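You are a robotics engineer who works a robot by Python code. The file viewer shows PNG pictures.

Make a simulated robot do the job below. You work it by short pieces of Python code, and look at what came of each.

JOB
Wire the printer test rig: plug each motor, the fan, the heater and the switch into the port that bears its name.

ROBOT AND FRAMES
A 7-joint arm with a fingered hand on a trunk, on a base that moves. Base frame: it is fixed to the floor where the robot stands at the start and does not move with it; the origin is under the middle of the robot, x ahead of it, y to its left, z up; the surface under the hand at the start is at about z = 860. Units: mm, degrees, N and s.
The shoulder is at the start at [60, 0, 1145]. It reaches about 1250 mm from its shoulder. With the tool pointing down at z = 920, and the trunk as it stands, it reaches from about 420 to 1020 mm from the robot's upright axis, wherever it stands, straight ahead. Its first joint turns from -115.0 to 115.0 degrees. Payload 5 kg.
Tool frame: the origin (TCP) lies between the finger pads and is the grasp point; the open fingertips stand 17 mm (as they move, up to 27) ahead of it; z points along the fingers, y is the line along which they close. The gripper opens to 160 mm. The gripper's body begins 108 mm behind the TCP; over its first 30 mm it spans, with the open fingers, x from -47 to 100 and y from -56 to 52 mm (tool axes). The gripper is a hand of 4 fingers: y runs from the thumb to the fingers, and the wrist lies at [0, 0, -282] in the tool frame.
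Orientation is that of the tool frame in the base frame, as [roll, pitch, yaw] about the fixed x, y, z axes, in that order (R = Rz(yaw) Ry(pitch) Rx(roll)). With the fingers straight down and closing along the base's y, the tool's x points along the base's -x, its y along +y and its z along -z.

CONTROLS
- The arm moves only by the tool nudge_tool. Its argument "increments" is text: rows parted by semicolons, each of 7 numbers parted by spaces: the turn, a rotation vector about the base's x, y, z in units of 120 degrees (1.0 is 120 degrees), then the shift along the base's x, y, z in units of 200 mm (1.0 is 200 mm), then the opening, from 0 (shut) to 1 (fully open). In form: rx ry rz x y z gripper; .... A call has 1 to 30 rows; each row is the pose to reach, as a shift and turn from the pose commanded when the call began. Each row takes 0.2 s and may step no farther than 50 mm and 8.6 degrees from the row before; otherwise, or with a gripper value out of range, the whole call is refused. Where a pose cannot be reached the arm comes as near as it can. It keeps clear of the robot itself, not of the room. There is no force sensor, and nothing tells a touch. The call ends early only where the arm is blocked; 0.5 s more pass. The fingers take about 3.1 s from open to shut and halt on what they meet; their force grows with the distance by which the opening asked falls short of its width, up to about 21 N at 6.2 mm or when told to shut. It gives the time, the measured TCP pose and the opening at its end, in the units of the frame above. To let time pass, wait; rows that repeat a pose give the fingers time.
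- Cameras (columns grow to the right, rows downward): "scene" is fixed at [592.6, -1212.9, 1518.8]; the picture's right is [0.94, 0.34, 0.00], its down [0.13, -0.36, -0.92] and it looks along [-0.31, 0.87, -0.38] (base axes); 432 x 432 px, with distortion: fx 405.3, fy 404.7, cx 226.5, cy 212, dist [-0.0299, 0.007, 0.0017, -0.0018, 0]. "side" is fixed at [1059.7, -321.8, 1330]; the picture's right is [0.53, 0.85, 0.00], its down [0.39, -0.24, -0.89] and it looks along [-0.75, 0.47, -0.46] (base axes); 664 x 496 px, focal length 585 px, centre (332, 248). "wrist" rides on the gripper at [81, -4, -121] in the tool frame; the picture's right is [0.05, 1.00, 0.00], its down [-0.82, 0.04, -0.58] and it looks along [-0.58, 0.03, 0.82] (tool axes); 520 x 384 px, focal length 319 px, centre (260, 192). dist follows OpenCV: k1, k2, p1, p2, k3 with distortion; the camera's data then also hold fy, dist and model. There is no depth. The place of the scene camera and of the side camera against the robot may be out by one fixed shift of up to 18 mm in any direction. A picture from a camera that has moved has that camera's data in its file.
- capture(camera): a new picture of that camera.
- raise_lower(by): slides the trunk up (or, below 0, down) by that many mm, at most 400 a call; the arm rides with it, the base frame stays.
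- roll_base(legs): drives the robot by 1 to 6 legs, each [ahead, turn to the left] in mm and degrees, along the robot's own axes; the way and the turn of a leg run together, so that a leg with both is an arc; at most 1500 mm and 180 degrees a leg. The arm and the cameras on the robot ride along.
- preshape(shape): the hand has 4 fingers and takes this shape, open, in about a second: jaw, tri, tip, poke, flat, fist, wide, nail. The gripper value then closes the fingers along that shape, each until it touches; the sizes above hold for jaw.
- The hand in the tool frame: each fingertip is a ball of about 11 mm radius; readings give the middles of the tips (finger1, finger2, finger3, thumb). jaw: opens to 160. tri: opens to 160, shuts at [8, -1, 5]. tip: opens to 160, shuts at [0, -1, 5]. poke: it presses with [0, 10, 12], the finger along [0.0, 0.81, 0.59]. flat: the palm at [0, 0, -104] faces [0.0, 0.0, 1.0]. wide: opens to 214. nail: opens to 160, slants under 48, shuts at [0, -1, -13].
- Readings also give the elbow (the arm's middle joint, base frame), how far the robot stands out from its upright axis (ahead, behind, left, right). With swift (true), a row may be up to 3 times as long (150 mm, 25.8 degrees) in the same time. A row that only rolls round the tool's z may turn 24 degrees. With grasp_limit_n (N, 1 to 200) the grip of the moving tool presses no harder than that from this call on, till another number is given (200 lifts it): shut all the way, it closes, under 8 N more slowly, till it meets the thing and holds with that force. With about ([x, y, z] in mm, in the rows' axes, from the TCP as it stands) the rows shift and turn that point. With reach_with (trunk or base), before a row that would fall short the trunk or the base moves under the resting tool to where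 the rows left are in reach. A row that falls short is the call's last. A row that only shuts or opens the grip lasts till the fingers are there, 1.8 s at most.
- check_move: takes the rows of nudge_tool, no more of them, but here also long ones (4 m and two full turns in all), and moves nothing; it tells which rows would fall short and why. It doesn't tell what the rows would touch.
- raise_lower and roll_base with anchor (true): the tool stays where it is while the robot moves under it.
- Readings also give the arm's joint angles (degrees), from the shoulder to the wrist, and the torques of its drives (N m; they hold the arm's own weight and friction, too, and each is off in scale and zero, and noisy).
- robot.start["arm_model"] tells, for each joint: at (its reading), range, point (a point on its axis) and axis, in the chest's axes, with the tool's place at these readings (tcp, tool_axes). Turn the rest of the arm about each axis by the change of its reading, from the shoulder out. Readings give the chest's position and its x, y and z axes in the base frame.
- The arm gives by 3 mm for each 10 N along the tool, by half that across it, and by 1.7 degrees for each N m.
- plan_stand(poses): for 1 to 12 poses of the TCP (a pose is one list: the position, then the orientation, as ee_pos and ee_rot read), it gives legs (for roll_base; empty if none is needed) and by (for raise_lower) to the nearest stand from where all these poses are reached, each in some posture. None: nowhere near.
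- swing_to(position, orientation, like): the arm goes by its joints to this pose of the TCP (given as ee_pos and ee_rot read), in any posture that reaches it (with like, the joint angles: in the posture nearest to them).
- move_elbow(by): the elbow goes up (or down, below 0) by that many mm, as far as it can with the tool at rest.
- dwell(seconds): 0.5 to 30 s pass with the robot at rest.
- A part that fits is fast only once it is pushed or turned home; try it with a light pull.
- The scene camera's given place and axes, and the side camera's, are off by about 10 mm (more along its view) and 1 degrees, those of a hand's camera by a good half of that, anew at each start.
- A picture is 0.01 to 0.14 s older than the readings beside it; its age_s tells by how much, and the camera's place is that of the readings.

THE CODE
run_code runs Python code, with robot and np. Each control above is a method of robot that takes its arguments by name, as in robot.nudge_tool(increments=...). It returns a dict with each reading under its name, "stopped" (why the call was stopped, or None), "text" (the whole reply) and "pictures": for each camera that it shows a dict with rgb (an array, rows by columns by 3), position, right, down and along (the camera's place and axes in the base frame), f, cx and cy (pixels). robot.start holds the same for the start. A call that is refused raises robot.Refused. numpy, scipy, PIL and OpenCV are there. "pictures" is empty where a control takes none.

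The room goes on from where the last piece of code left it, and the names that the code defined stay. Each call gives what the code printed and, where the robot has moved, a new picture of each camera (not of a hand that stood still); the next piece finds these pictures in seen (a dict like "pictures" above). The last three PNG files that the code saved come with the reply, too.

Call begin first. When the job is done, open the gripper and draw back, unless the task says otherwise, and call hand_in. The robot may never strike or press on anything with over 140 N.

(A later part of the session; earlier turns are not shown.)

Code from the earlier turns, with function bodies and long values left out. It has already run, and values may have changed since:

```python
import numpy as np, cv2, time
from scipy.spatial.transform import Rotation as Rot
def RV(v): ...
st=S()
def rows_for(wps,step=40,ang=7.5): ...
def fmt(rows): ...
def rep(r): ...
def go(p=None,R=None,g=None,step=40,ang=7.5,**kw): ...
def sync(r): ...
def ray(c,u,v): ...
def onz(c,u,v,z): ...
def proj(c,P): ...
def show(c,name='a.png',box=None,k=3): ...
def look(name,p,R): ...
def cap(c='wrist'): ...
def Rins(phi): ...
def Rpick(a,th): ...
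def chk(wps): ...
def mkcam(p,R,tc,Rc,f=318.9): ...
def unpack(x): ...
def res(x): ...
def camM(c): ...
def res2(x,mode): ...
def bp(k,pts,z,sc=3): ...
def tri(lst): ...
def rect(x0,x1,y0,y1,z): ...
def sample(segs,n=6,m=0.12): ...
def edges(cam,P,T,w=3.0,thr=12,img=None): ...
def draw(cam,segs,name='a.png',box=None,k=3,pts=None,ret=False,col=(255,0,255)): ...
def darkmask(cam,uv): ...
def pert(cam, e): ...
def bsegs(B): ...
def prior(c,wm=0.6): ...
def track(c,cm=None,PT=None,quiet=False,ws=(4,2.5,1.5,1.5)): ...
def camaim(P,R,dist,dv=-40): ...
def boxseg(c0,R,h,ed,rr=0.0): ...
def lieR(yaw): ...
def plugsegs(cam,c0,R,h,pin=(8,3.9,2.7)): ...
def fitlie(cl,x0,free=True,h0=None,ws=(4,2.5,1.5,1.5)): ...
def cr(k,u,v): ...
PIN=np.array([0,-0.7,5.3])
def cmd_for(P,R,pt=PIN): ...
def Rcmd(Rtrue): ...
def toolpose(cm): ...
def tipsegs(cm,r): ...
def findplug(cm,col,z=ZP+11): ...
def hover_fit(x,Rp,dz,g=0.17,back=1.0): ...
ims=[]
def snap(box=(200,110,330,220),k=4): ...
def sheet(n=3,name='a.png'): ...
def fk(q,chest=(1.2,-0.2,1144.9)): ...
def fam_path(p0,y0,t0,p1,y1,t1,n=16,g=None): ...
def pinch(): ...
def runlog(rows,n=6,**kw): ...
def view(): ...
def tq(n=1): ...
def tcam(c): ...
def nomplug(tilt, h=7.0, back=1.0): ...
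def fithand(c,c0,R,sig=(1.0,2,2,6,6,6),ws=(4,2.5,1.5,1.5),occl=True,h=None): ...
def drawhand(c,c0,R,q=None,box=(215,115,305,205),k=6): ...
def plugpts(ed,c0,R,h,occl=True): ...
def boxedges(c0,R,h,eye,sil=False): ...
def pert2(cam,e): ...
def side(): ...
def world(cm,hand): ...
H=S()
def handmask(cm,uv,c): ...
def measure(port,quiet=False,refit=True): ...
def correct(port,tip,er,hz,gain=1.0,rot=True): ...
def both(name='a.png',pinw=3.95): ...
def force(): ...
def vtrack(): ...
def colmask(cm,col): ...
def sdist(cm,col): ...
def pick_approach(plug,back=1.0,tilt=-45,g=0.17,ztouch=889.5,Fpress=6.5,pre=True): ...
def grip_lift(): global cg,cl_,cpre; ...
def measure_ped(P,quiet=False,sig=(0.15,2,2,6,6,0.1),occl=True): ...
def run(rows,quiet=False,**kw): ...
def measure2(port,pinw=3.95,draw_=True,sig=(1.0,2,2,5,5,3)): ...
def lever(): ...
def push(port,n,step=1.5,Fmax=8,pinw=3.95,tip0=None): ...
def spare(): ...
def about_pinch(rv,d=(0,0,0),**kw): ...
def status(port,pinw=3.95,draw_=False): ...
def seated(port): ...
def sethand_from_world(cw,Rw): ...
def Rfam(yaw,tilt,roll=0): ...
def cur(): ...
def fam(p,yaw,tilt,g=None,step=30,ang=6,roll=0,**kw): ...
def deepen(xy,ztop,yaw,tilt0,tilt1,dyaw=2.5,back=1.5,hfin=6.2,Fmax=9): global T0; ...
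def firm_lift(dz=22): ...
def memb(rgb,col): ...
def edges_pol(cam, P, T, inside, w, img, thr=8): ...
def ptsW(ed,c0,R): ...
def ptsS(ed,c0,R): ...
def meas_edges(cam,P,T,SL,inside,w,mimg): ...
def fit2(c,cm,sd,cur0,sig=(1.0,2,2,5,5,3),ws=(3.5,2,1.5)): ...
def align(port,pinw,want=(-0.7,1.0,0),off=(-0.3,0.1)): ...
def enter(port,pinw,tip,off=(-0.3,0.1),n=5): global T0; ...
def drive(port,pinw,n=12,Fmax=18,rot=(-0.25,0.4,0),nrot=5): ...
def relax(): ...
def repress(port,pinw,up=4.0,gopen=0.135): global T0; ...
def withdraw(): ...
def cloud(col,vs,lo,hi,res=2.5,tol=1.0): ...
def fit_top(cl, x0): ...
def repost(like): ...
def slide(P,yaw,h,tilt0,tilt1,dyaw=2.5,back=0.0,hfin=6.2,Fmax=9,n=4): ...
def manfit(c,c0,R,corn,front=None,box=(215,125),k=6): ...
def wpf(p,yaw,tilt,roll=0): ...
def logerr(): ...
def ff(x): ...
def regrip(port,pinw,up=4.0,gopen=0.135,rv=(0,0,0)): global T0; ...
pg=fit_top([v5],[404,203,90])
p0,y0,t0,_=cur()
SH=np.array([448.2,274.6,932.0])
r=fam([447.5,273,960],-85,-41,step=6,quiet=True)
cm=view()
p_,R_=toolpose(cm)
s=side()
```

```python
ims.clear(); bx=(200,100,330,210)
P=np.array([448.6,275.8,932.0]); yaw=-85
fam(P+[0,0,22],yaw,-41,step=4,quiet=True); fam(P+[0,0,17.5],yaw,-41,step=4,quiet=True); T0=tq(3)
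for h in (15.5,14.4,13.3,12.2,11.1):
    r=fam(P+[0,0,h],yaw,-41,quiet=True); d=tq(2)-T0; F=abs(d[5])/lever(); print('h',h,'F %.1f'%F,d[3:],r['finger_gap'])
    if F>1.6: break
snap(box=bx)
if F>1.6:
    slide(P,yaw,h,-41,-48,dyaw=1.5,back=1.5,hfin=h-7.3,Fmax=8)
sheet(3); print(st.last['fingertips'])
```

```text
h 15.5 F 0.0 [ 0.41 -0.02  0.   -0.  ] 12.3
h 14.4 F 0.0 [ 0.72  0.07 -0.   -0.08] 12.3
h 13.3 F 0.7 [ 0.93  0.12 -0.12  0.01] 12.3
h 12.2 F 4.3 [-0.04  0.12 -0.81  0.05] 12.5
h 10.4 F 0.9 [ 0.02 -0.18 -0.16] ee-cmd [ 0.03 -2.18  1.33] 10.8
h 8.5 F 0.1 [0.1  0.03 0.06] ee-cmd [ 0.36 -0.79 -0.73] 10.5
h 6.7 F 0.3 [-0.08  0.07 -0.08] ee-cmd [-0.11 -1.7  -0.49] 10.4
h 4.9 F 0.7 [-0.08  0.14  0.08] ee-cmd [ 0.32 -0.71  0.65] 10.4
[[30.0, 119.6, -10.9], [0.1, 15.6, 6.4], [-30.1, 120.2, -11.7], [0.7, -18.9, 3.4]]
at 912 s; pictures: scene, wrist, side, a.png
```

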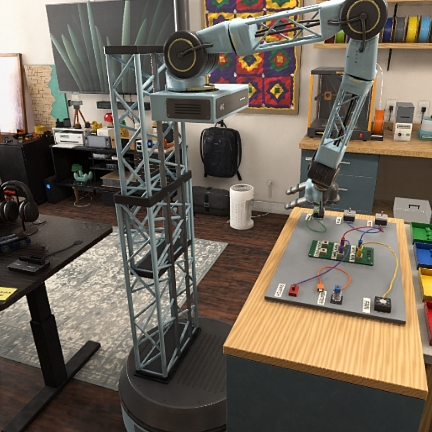

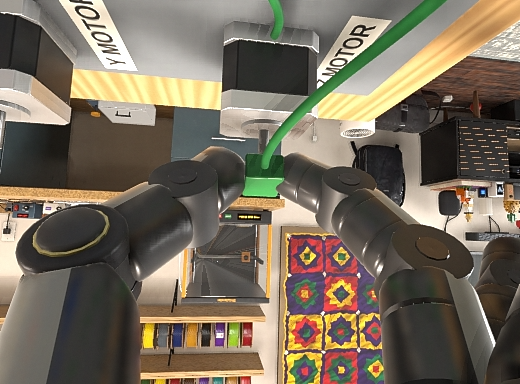

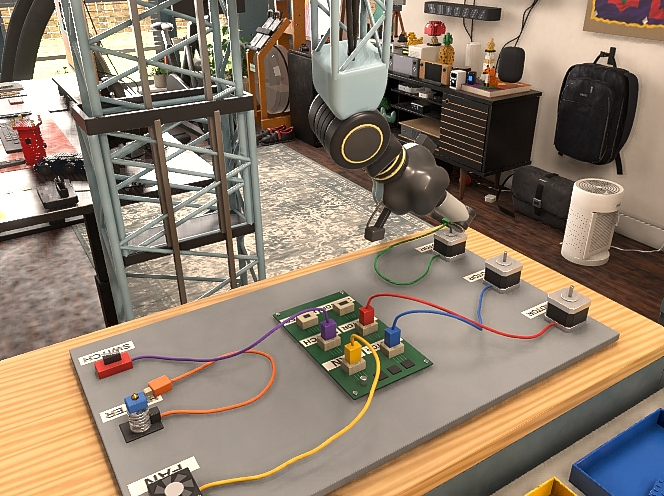

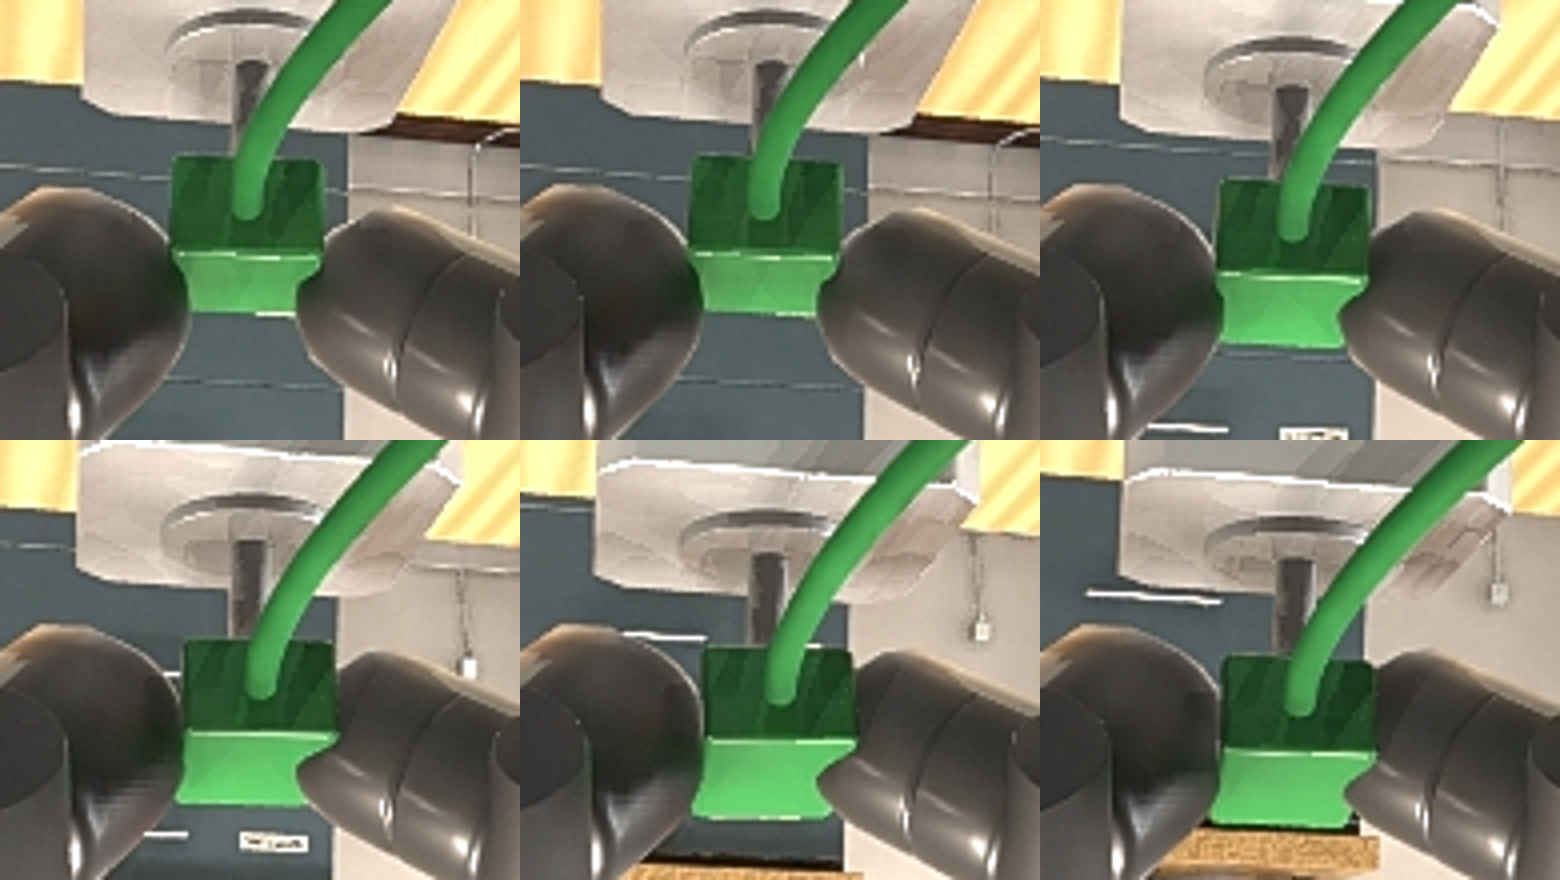

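```python
ims.clear(); c=cap(); show(c,'b.png',box=(215,125,305,215),k=6)
c0,Rh=nomplug(-48,h=0,back=2)
cor=lambda u,v:(((u-1040)/4+200-215)*6,((v-440)/4+100-125)*6)
c0m,Rm=manfit(c,c0,Rh@RV([0,-10,0]),[cor(1222,655),cor(1373,660),cor(1221,750),cor(1377,753)],[cor(1213,823),cor(1350,826)])
c0n,Rhn,x,q=fithand(c,c0m,Rm,ws=(2,1.5,1.5),sig=(1,1,1,3,3,2)); drawhand(c,c0m,Rm,box=(215,125,305,215)); drawhand(c,c0n,Rhn,q,box=(215,125,305,215)); sheet(2)
for cc,RR in ((c0m,Rm),(c0n,Rhn)):
    print(RR.T@(PIN-cc), Rot.from_matrix(Rh.T@RR).as_rotvec(degrees=True)); cw,Rw=world(prior(c),(cc,RR)); print('  centre-shaft',cw-P, Rot.from_matrix(Rw).as_euler('ZYX',degrees=True))
print(pinch()-P)
```

```text
[-1.   -1.28  0.12] [ -1.63 -16.03  -3.05]
  centre-shaft [-1.02 -1.    5.42] [ 93.61 -16.    -1.15]
[-1.4  -1.33  0.25] [ -1.36 -16.64  -2.73]
  centre-shaft [-1.1  -0.6   5.43] [ 93.9  -16.61  -0.91]
[ 0.13 -1.49  4.9 ]
at 912 s; pictures: b.png, a.png
```

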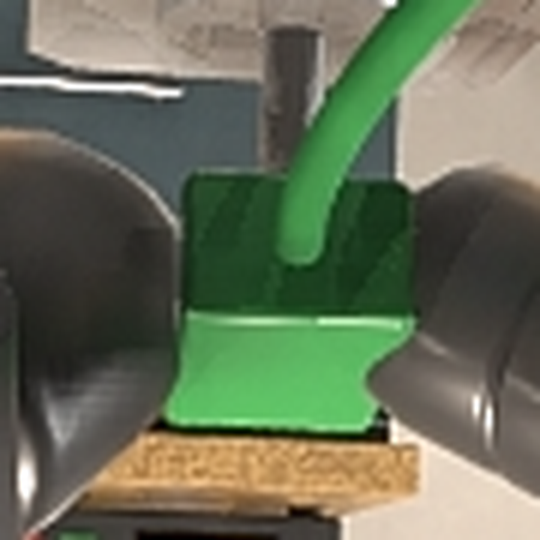

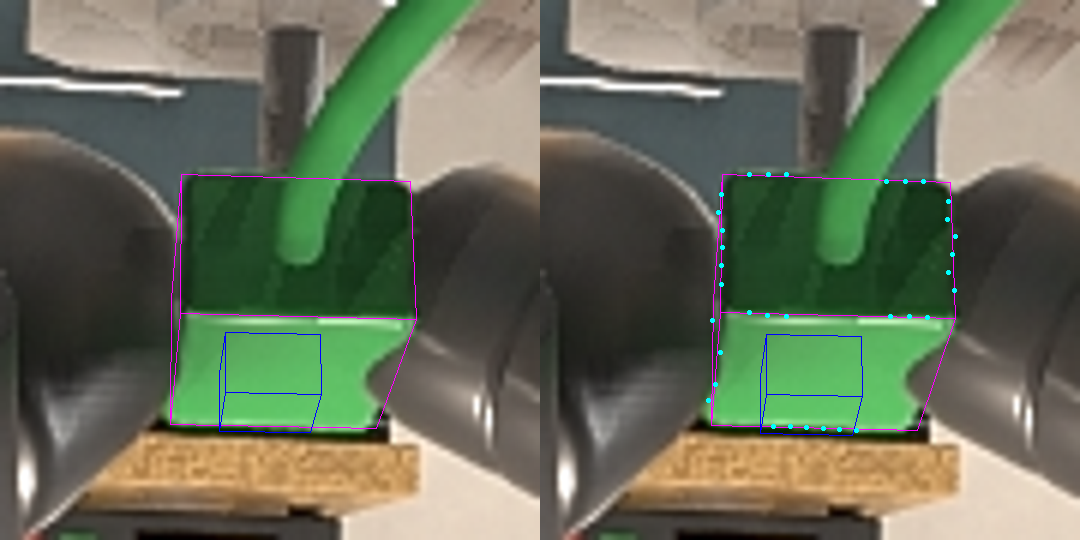

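```python
ims.clear(); H.cur=(c0n,Rhn); p0,y0,t0,_=cur()
def infit(draw_=True):
    robot.dwell(seconds=0.5); c=cap(); cc,RR,x,q=fithand(c,*H.cur,ws=(3,2,1.5,1.5),sig=(1,1,1.5,3,8,2)); H.cur=(cc,RR)
    if draw_: drawhand(c,cc,RR,q,box=(215,125,305,215),k=4)
    rv=Rot.from_matrix(nomplug(-48)[1].T@RR).as_rotvec(degrees=True); print('pinch in plug',RR.T@(PIN-cc),'rot',rv,'gap',st.last['finger_gap']); return rv
fam(p0+[0,0,4],y0,t0,step=2,quiet=True); fam(p0+[-0.3,5.5,4],y0,t0,step=2,quiet=True); rv=infit()
for dz in (2.8,2.2,1.6,1.1,0.6,0.1,-0.4):
    fam(p0+[-0.3,5.5,dz],y0,t0,quiet=True); print(dz,end=' '); rv=infit()
    if rv[1]>-3: break
sheet(4)
```

```text
pinch in plug [-1.48 -1.26  0.51] rot [ -1.53 -16.74  -3.2 ] gap 10.1
2.8 pinch in plug [-1.58 -1.27  0.54] rot [ -1.56 -16.85  -3.29] gap 10.1
2.2 pinch in plug [-1.41 -1.31  0.35] rot [ -1.8  -15.76  -2.82] gap 10.1
1.6 pinch in plug [-1.13 -1.28  0.21] rot [ -1.76 -15.63  -2.84] gap 10.1
1.1 pinch in plug [-1.02 -1.2   0.16] rot [ -1.9  -15.56  -3.32] gap 10.1
0.6 pinch in plug [-1.15 -1.41 -0.42] rot [ -2.37 -11.87  -2.25] gap 10.1
0.1 pinch in plug [-1.62 -1.6  -0.25] rot [ -2.06 -11.91  -1.05] gap 10.1
-0.4 pinch in plug [-1.85 -1.63 -0.89] rot [ 0.3  -7.99 -1.48] gap 10.1
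at 921 s; pictures: scene, wrist, side, a.png
```

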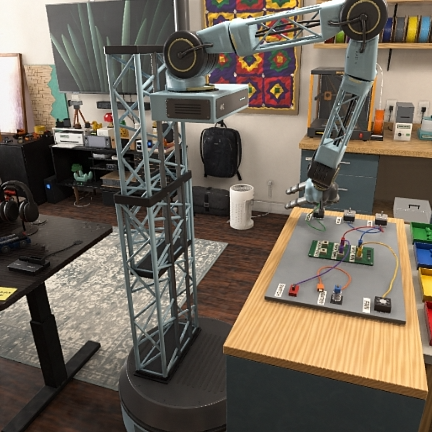

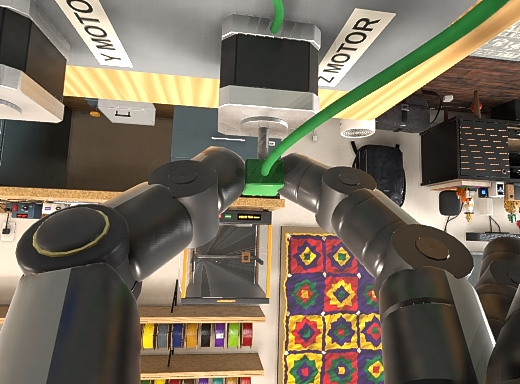

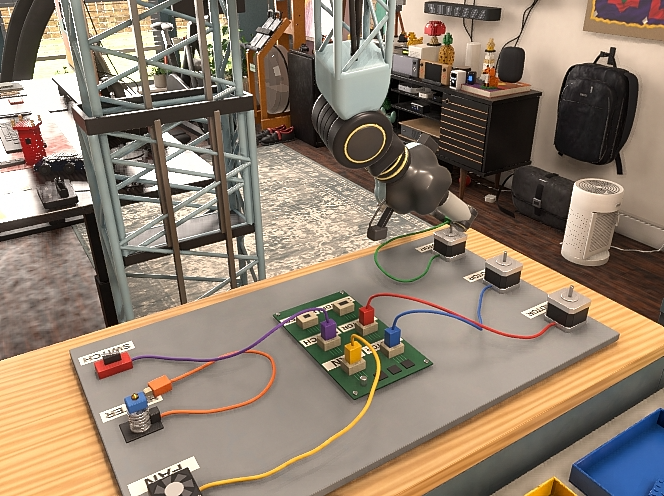

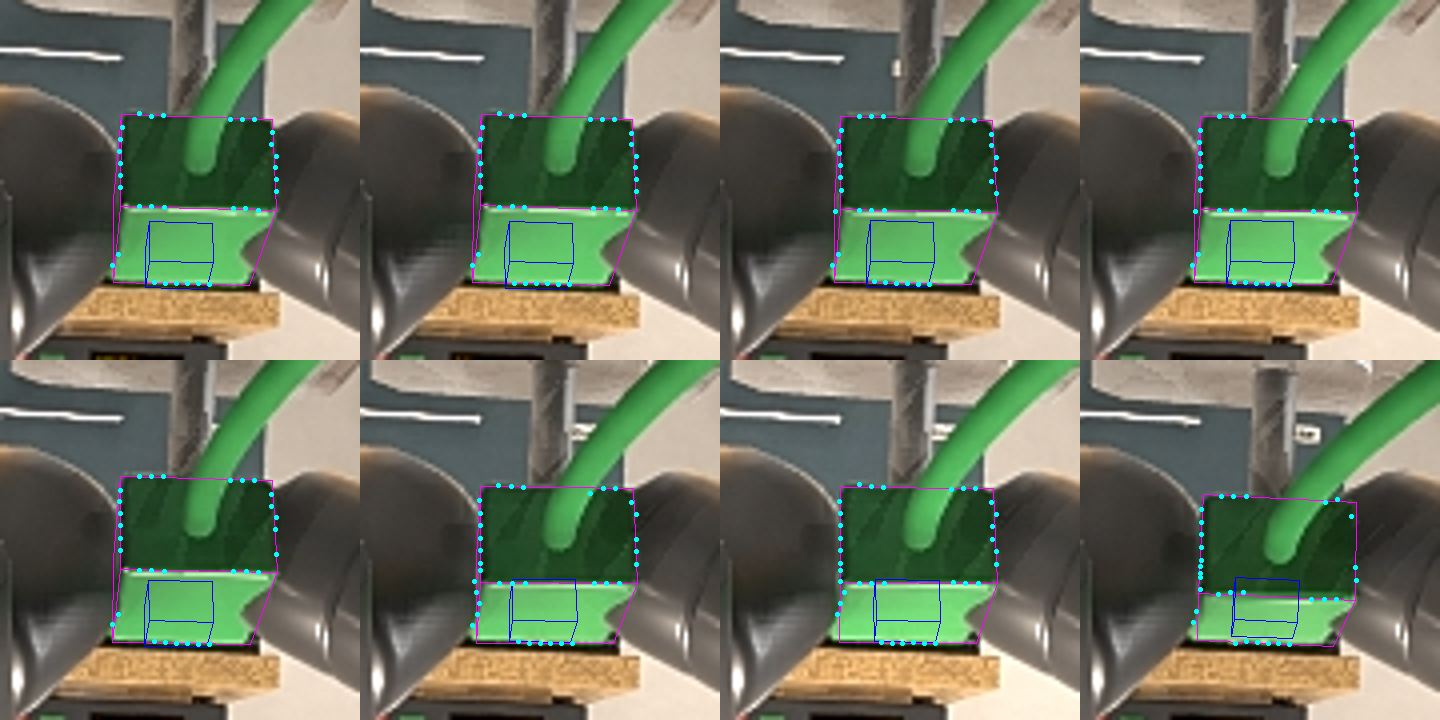

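```python
ims.clear()
fam(p0+[-0.3,5.5,2],y0,t0,quiet=True); fam(p0+[-0.4,7.3,2],y0,t0,quiet=True); rv=infit()
for dz in (0.6,0.0,-0.5,-1.0,-1.5):
    fam(p0+[-0.4,7.3,dz],y0,t0,quiet=True); print(dz,end=' '); rv=infit()
    if rv[1]>-2.5: break
c=firm_lift(dz=24); ims.pop(); ims.pop(); rv=infit(); sheet(4)
```

```text
pinch in plug [-1.48 -1.44 -0.72] rot [ -1.76 -10.16  -2.49] gap 10.1
0.6 pinch in plug [-1.38 -1.6  -0.74] rot [ -1.11 -10.37  -1.5 ] gap 10.1
0.0 pinch in plug [-1.18 -1.59 -0.8 ] rot [ -1.1  -10.47  -1.46] gap 10.1
-0.5 pinch in plug [-1.62 -1.6  -0.98] rot [ 0.04 -7.91 -1.68] gap 10.1
-1.0 pinch in plug [-2.26 -0.02 -1.14] rot [ -0.87  -4.83 -11.38] gap 10.1
-1.5 pinch in plug [-1.77  0.31 -1.85] rot [ -3.75  -2.26 -12.71] gap 10.1
9.4 [[30.3, 98.3, 3.0], [-0.2, 13.8, 6.5], [-30.1, 98.9, 3.3], [0.0, -18.7, 3.6]]
pinch in plug [-1.42  0.08 -1.78] rot [-3.93 -3.3  -9.24] gap 9.4
at 933 s; pictures: scene, wrist, side, a.png
```

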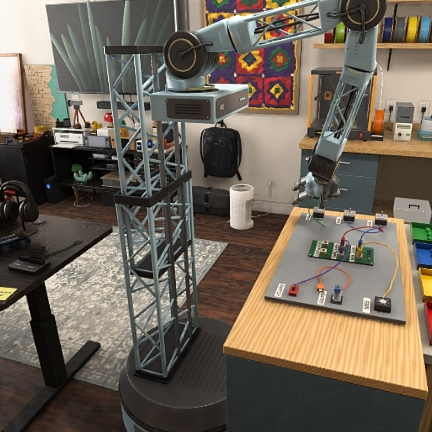

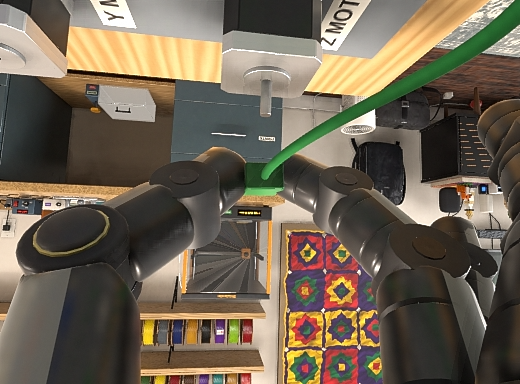

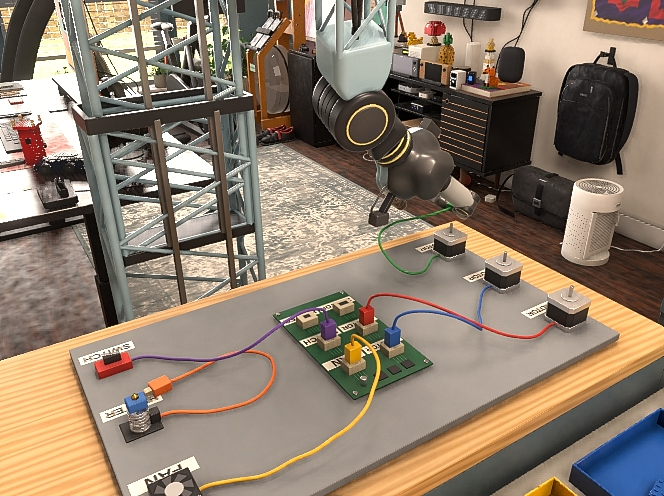

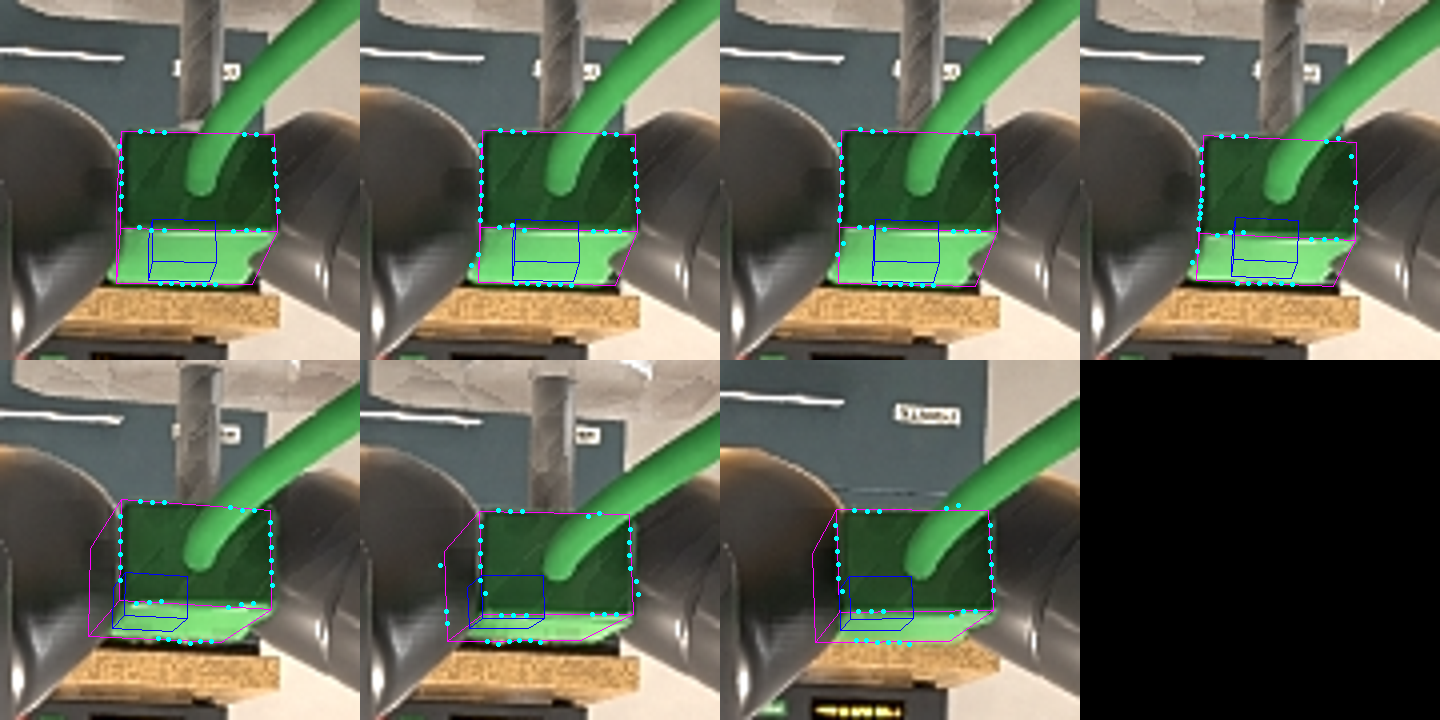

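```python
c=cap(); show(c,'b.png',box=(215,125,305,215),k=10)
```

```text
at 933 s; pictures: b.png
```

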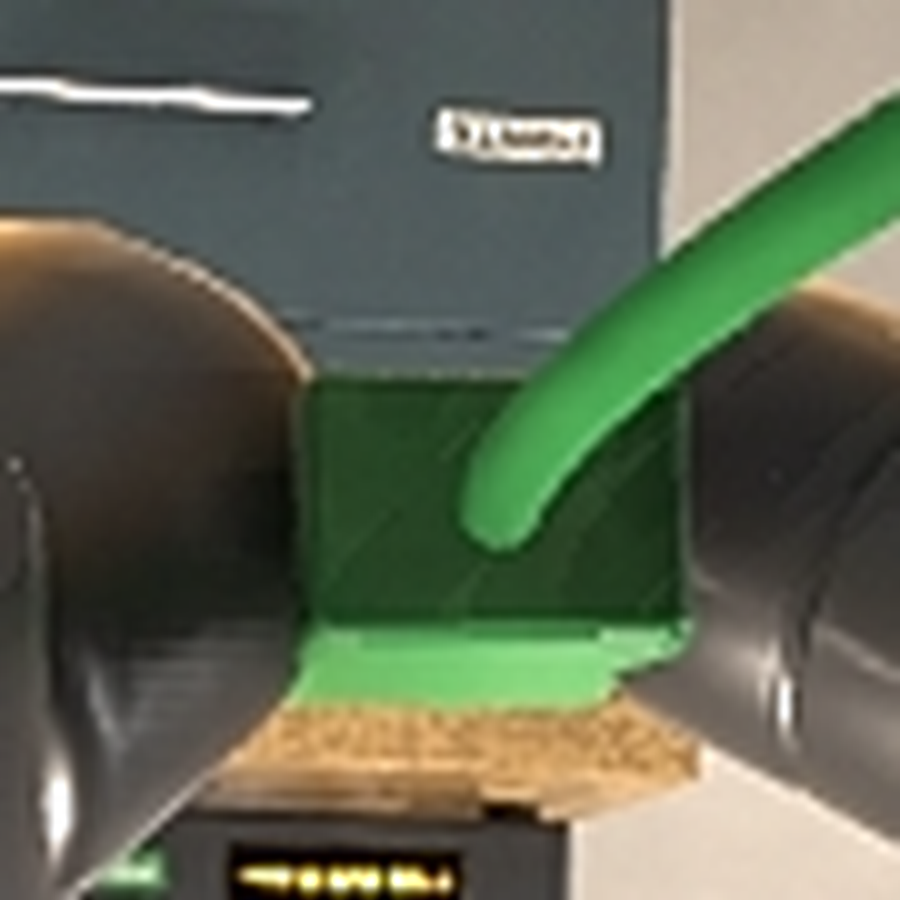

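```python
c0,Rh=nomplug(-48,h=-1,back=1)
c0m,Rm=manfit(c,c0,Rh,[(302,378),(690,380),(300,625),(691,625)],[(290,703),(590,708)],k=10)
print(Rm.T@(PIN-c0m), Rot.from_matrix(Rh.T@Rm).as_rotvec(degrees=True))
H.col='green'; H.ref=H.cur=(c0m,Rm); ims.clear()
go(g=0.03,grasp_limit_n=9,quiet=True)
path=[([450,235,980],-65,-35),([465,175,985],-35,-12),([480,125,982],-12,8),([492,80,970],-2,28)]
chk([wpf(*p) for p in path]+[wpf([498,45,950],0,44),wpf([500,36,908],0,48,5)])
for p in path:
    r=fam(*p,step=10,ang=3.5,quiet=True); print(r['joint angles'],r['finger_gap']); snap(box=(160,60,380,240),k=2.0)
sheet(4); s=side(); show(s,'c.png',box=(200,150,520,400),k=4)
```

```text
[-2.52 -1.94 -1.57] [-1.59 -3.55  0.74]
every row is in reach
fingertips at the last pose, as now bent (base frame): [[518.0, -63.0, 942.0], [502.0, 20.0, 909.0], [478.0, -67.0, 898.0], [499.0, 52.0, 908.0]]
[-6.2, 62.0, 4.2, 122.6, 78.8, 30.5, 83.3] 7.6
[-21.0, 55.6, -4.3, 125.0, 62.6, 14.8, 80.5] 8.6
[-2.6, 57.6, 16.4, 133.8, 44.8, -24.3, 69.5] 8.4
[5.3, 67.3, 17.4, 141.1, 18.6, -57.9, 75.4] 8.3
at 943 s; pictures: scene, wrist, side, a.png, c.png
```

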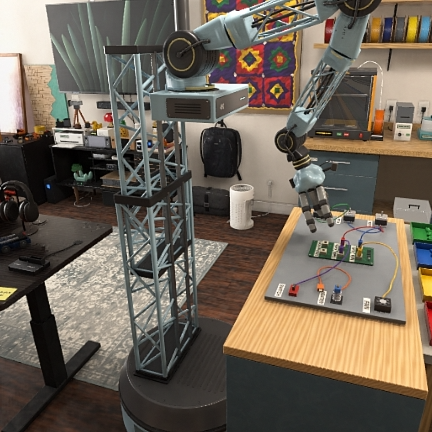

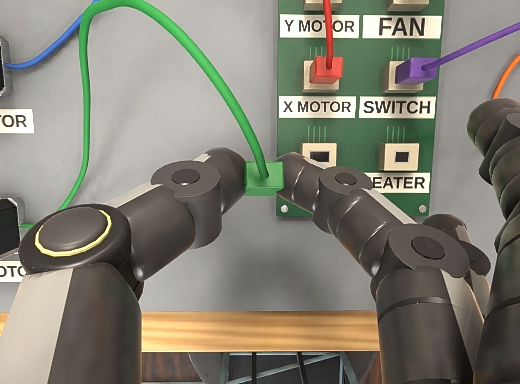

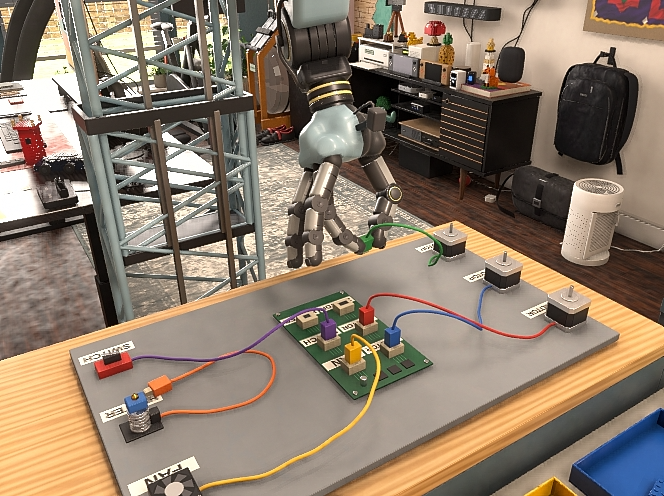

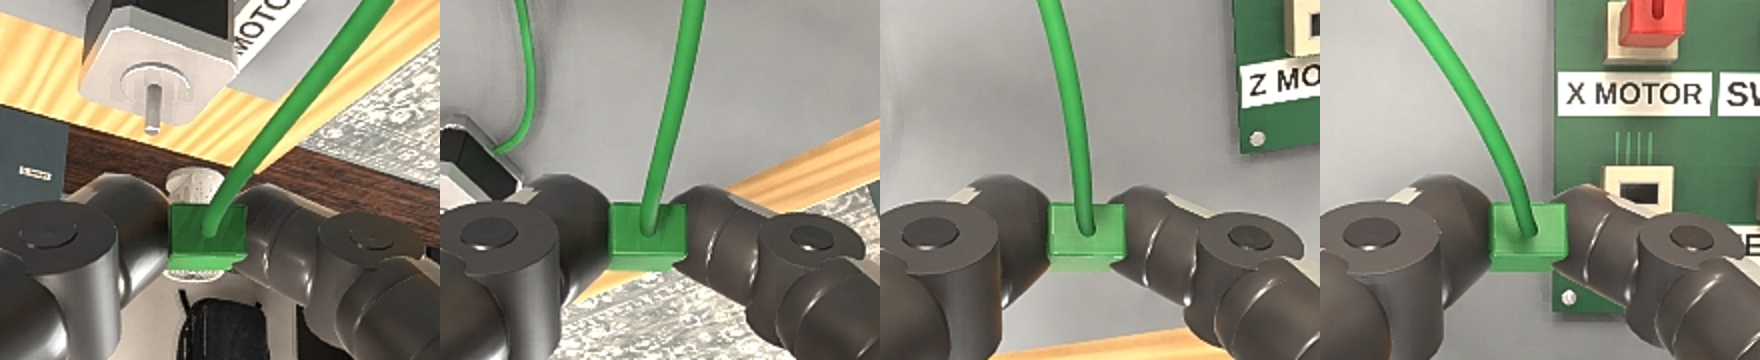

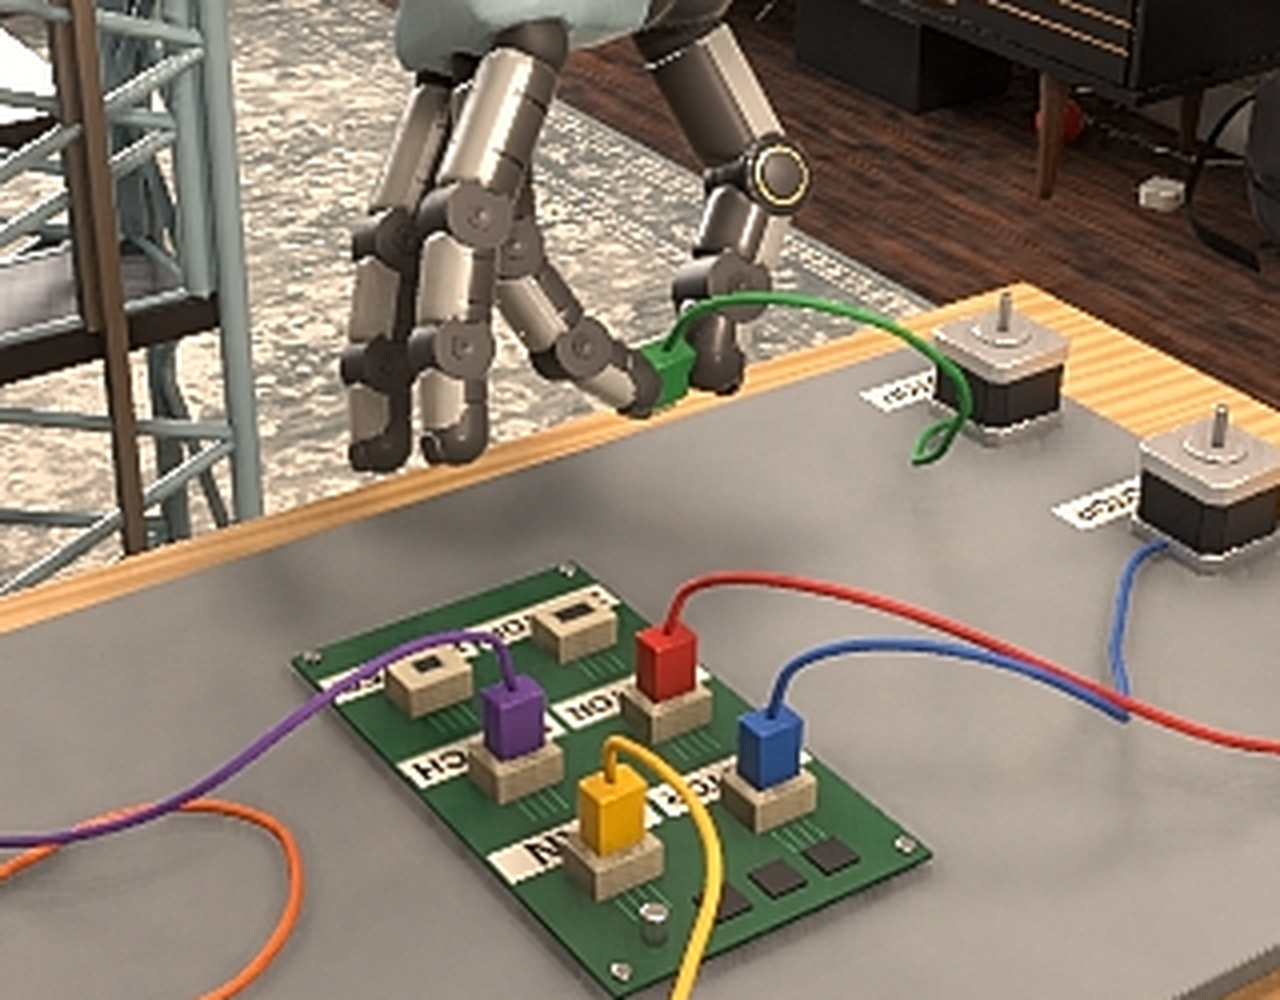

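```python
ims.clear()
for p in [([497,52,955],0,40),([500,38,942],0,45)]:
    r=fam(*p,step=8,ang=3,quiet=True); print(r['joint angles'],r['finger_gap'])
tip,er=measure2('Z',6.0,sig=(2,2,2,5,5,5)); print(spare())
ims.append(draw(H.cm,[],box=(210,125,310,225),k=6,ret=True))
m=memb(H.c['rgb'],'green'); mm=dict(H.cm); mm['rgb']=np.repeat((np.clip((m-m.min())/(m.max()-m.min()+1e-9),0,1)*255).astype(np.uint8)[...,None],3,2); ims.append(draw(mm,[],box=(210,125,310,225),k=6,ret=True)); sheet(2)
```

```text
[6.6, 76.2, 12.7, 141.2, 7.3, -77.3, 77.6] 8.2
[7.2, 81.1, 10.1, 139.6, 3.1, -85.5, 78.4] 8.3
tip [-1.28  1.71 28.86] ang [3.68 3.12 3.4 ] | inhand [-2.24 -1.3   0.23] [-1.76 -2.71 -4.8 ] | tool-cmd [ 2.16 -0.87  2.  ]
[477.64 -68.32 927.57]
at 946 s; pictures: scene, wrist, side, a.png
```

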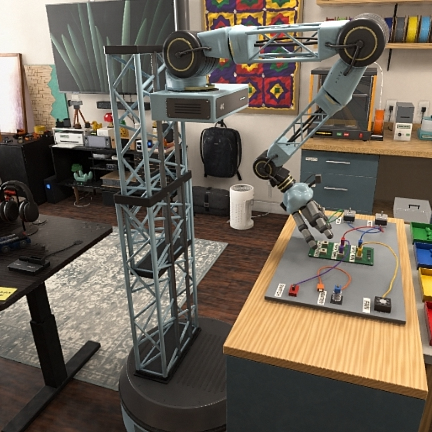

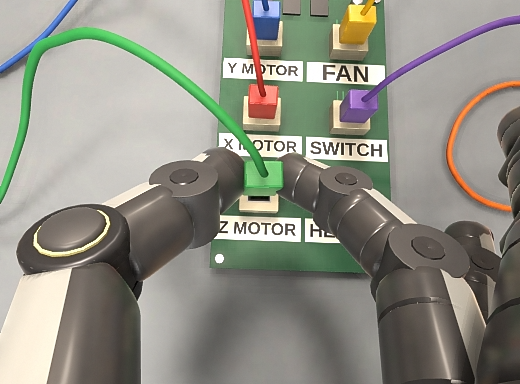

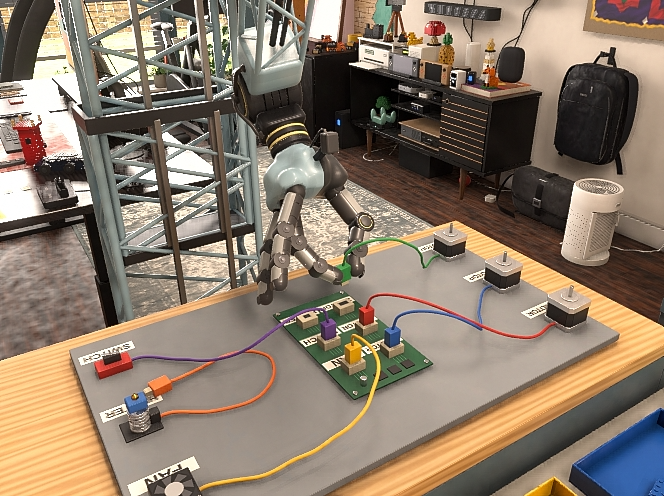

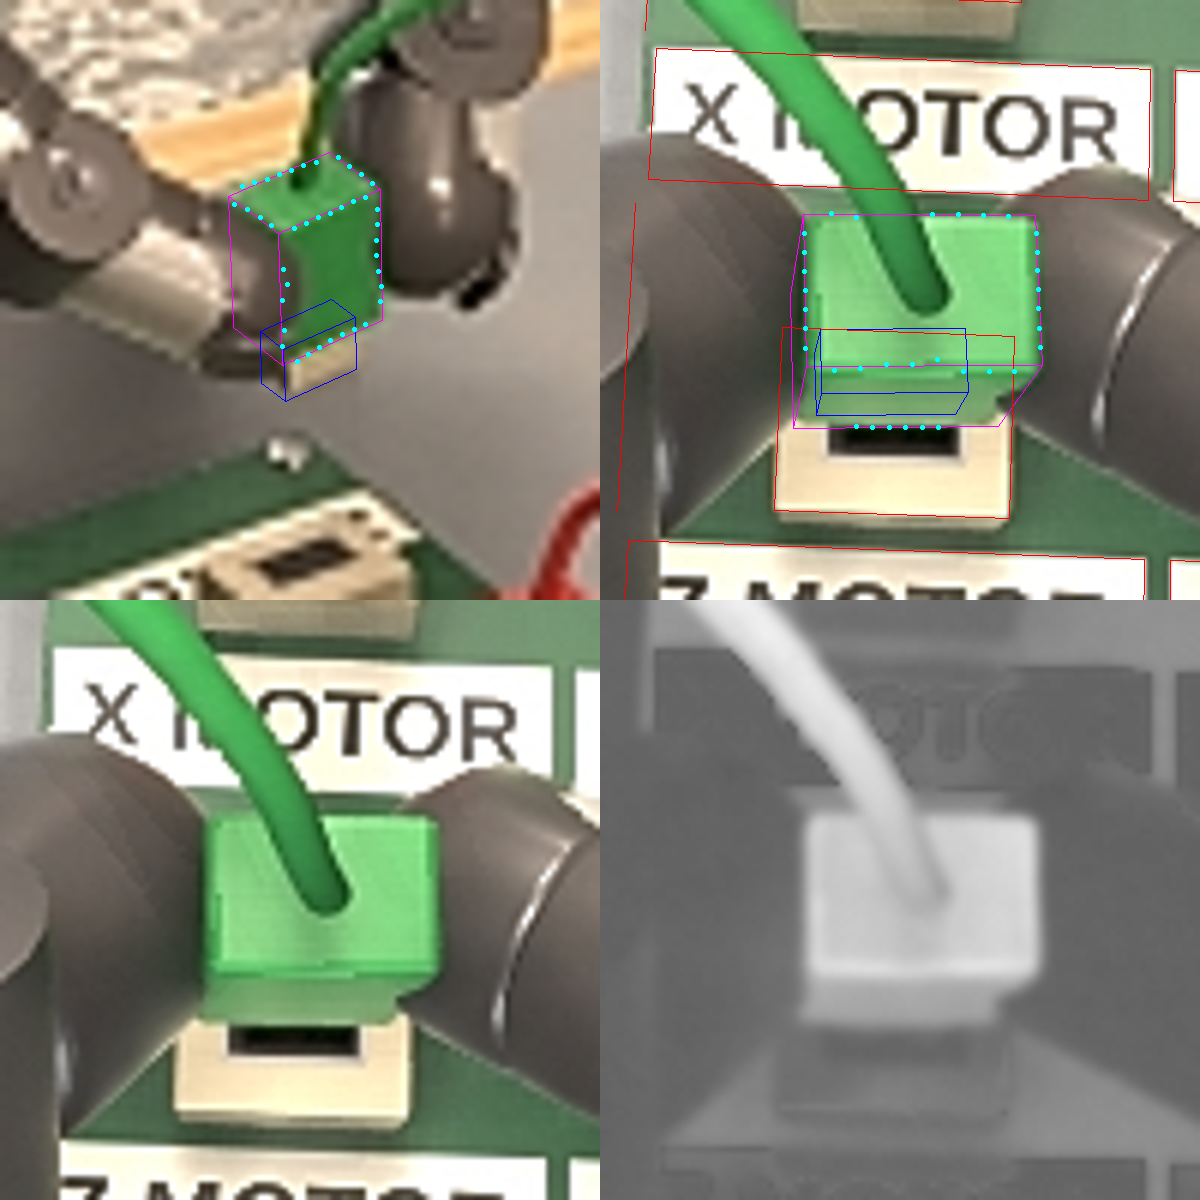

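```python
ims.clear()
correct('Z',tip,er-np.array([-0.7,0.5,0]),17)
tip,er=align('Z',6.0,want=(-0.7,0.5,0)); sheet(2); print(st.last['joint angles'])
s=side(); show(s,'c.png',box=(300,262,380,332),k=12)
```

```text
tip [-0.61  0.25 17.01] ang [-0.31  0.67 -0.34] | inhand [-2.5  -1.33  0.25] [-1.41 -2.71 -5.05] | tool-cmd [ 1.64 -0.81  1.76]
tip [-0.9  -0.8   8.49] ang [-1.84  0.54 -0.96] | inhand [-2.35 -1.13  0.12] [-0.86 -2.75 -4.  ] | tool-cmd [ 0.94 -1.1   1.36]
tip [ 0.52 -0.08  5.35] ang [0.12 0.55 0.49] | inhand [-2.41 -1.31  0.19] [-1.31 -2.87 -4.86] | tool-cmd [ 1.93 -1.73  2.42]
tip [-0.38  0.43  3.16] ang [-0.45  0.19  0.31] | inhand [-2.23 -1.2   0.08] [-1.13 -2.44 -4.25] | tool-cmd [ 1.37 -1.03  2.74]
spare [473.52 -67.93 907.31] (array([500.56,  38.28, 915.66]), np.float64(-2.3629590734120356), np.float64(47.940111222334274), np.float64(3.6949631997188512))
[5.1, 86.4, 11.5, 135.9, 8.6, -91.0, 77.4]
at 951 s; pictures: scene, wrist, side, a.png, c.png
```

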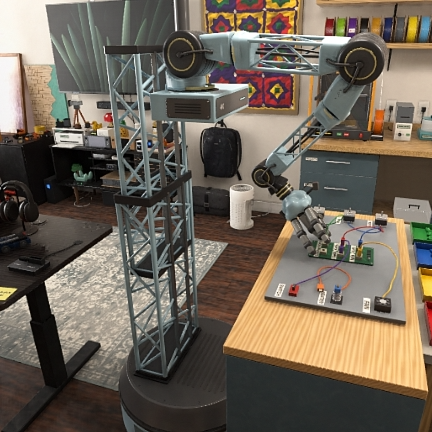

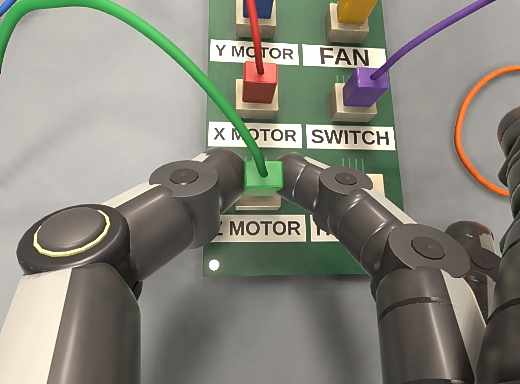

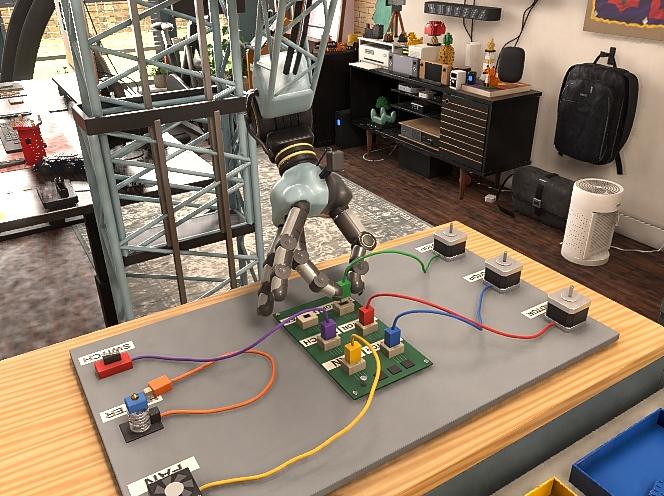

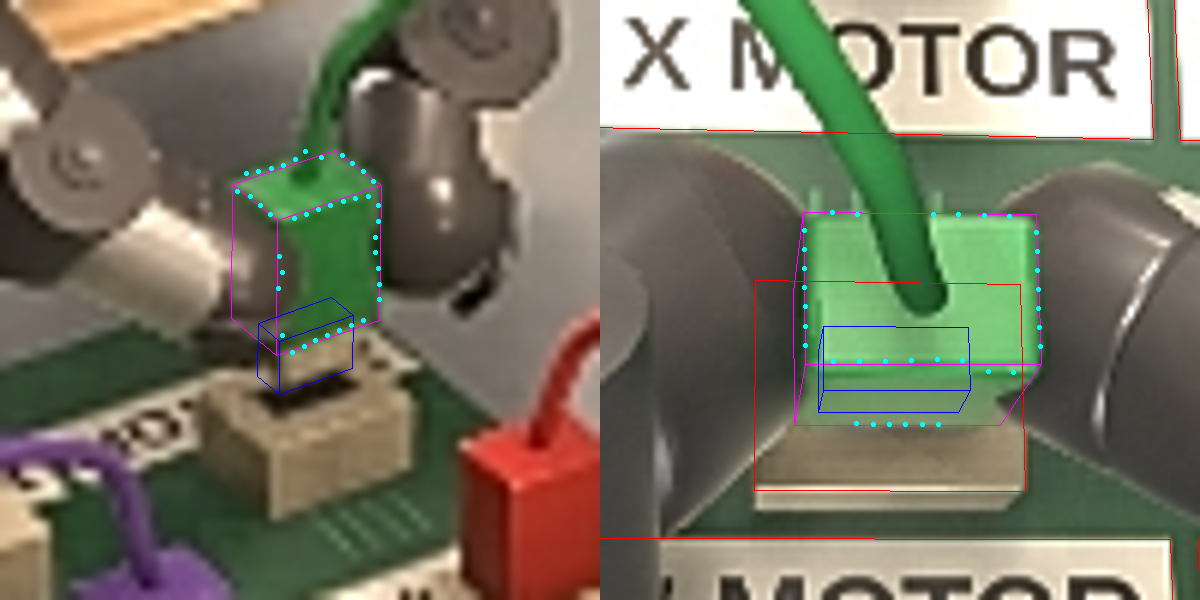

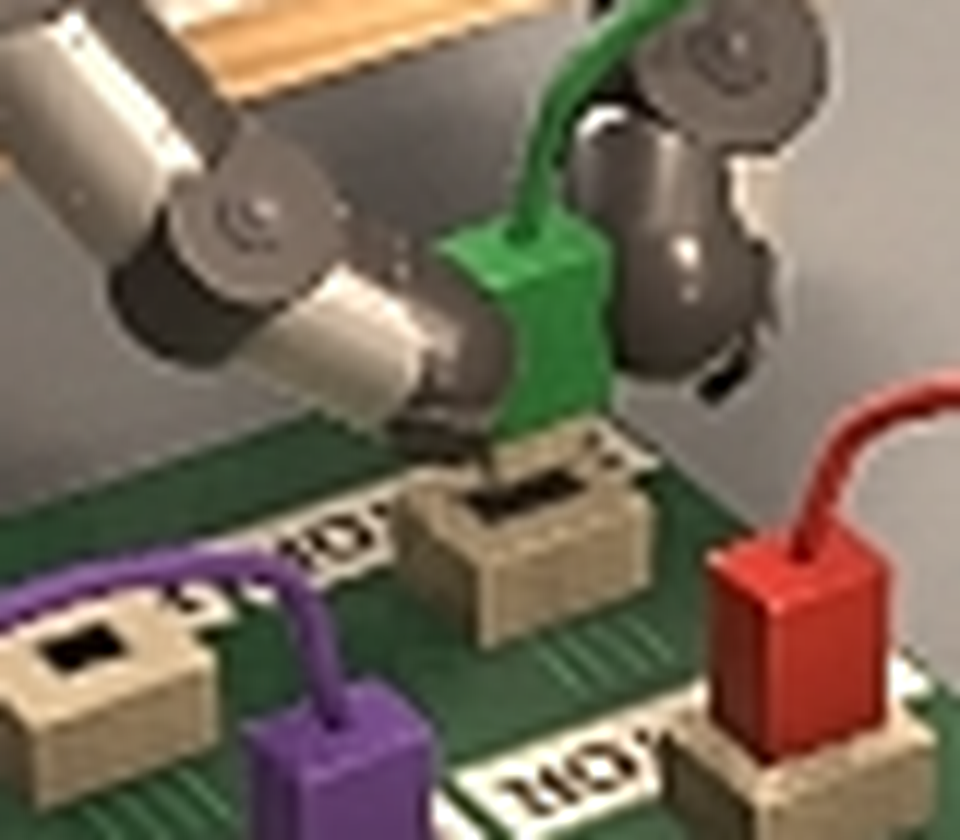

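```python
ims.clear()
tip,er,F=enter('Z',6.0,tip,n=8)
tip,er=measure2('Z',6.0); sheet(2)
s=side(); show(s,'c.png',box=(300,262,380,332),k=12)
```

```text
tip [-4.02  3.88 -0.11] ang [6.17 0.96 0.81] | inhand [-0.22 -2.54 -0.42] [ -1.59  -3.1  -10.97] | tool-cmd [-2.63 -0.78  2.67]
      tq [ 0.05  0.01 -0.09] F 0.0 gap 8.3 spare z 906.3
tip [-0.69  0.34  0.12] ang [-0.25 -1.32  0.54] | inhand [-2.29 -1.21  0.05] [-1.26 -1.02 -4.44] | tool-cmd [ 0.47 -1.05  2.04]
      tq [ 0.13  0.08 -0.01] F 0.4 gap 8.3 spare z 904.1
tip [-0.61 -0.63 -0.58] ang [-0.44 -0.7   0.12] | inhand [-2.72 -1.17  0.12] [-0.86 -1.71 -4.25] | tool-cmd [ 0.65 -1.82  2.11]
      tq [0.04 0.27 0.03] F 1.3 gap 8.3 spare z 903.0
tip [-0.64 -0.58 -1.19] ang [-0.83 -0.69 -0.23] | inhand [-2.73 -1.19  0.05] [-0.52 -1.71 -3.92] | tool-cmd [ 0.55 -1.66  2.69]
      tq [ 0.23  0.43 -0.01] F 2.0 gap 8.6 spare z 902.0
tip [-0.65 -1.52 -1.54] ang [-2.76  1.59  0.37] | inhand [-3.56 -0.43  0.13] [-1.24 -3.95 -1.93] | tool-cmd [ 1.44 -1.26  2.62]
      tq [ 0.18  0.23 -0.07] F 1.1 gap 8.3 spare z 899.9
tip [-4.35 -2.47 -3.7 ] ang [-4.71  2.53 -0.21] | inhand [-2.11 -0.05 -0.38] [-0.77 -4.83 -0.21] | tool-cmd [-2.51 -1.05  3.01]
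      tq [ 0.18  0.71 -0.  ] F 3.3 gap 8.7 spare z 899.2
tip [-4.21 -2.9  -3.59] ang [-5.52  2.15 -0.19] | inhand [-2.19  0.13 -0.41] [-0.81 -4.41  0.57] | tool-cmd [-2.52 -1.03  3.  ]
at 964 s; pictures: scene, wrist, side, a.png, c.png
```

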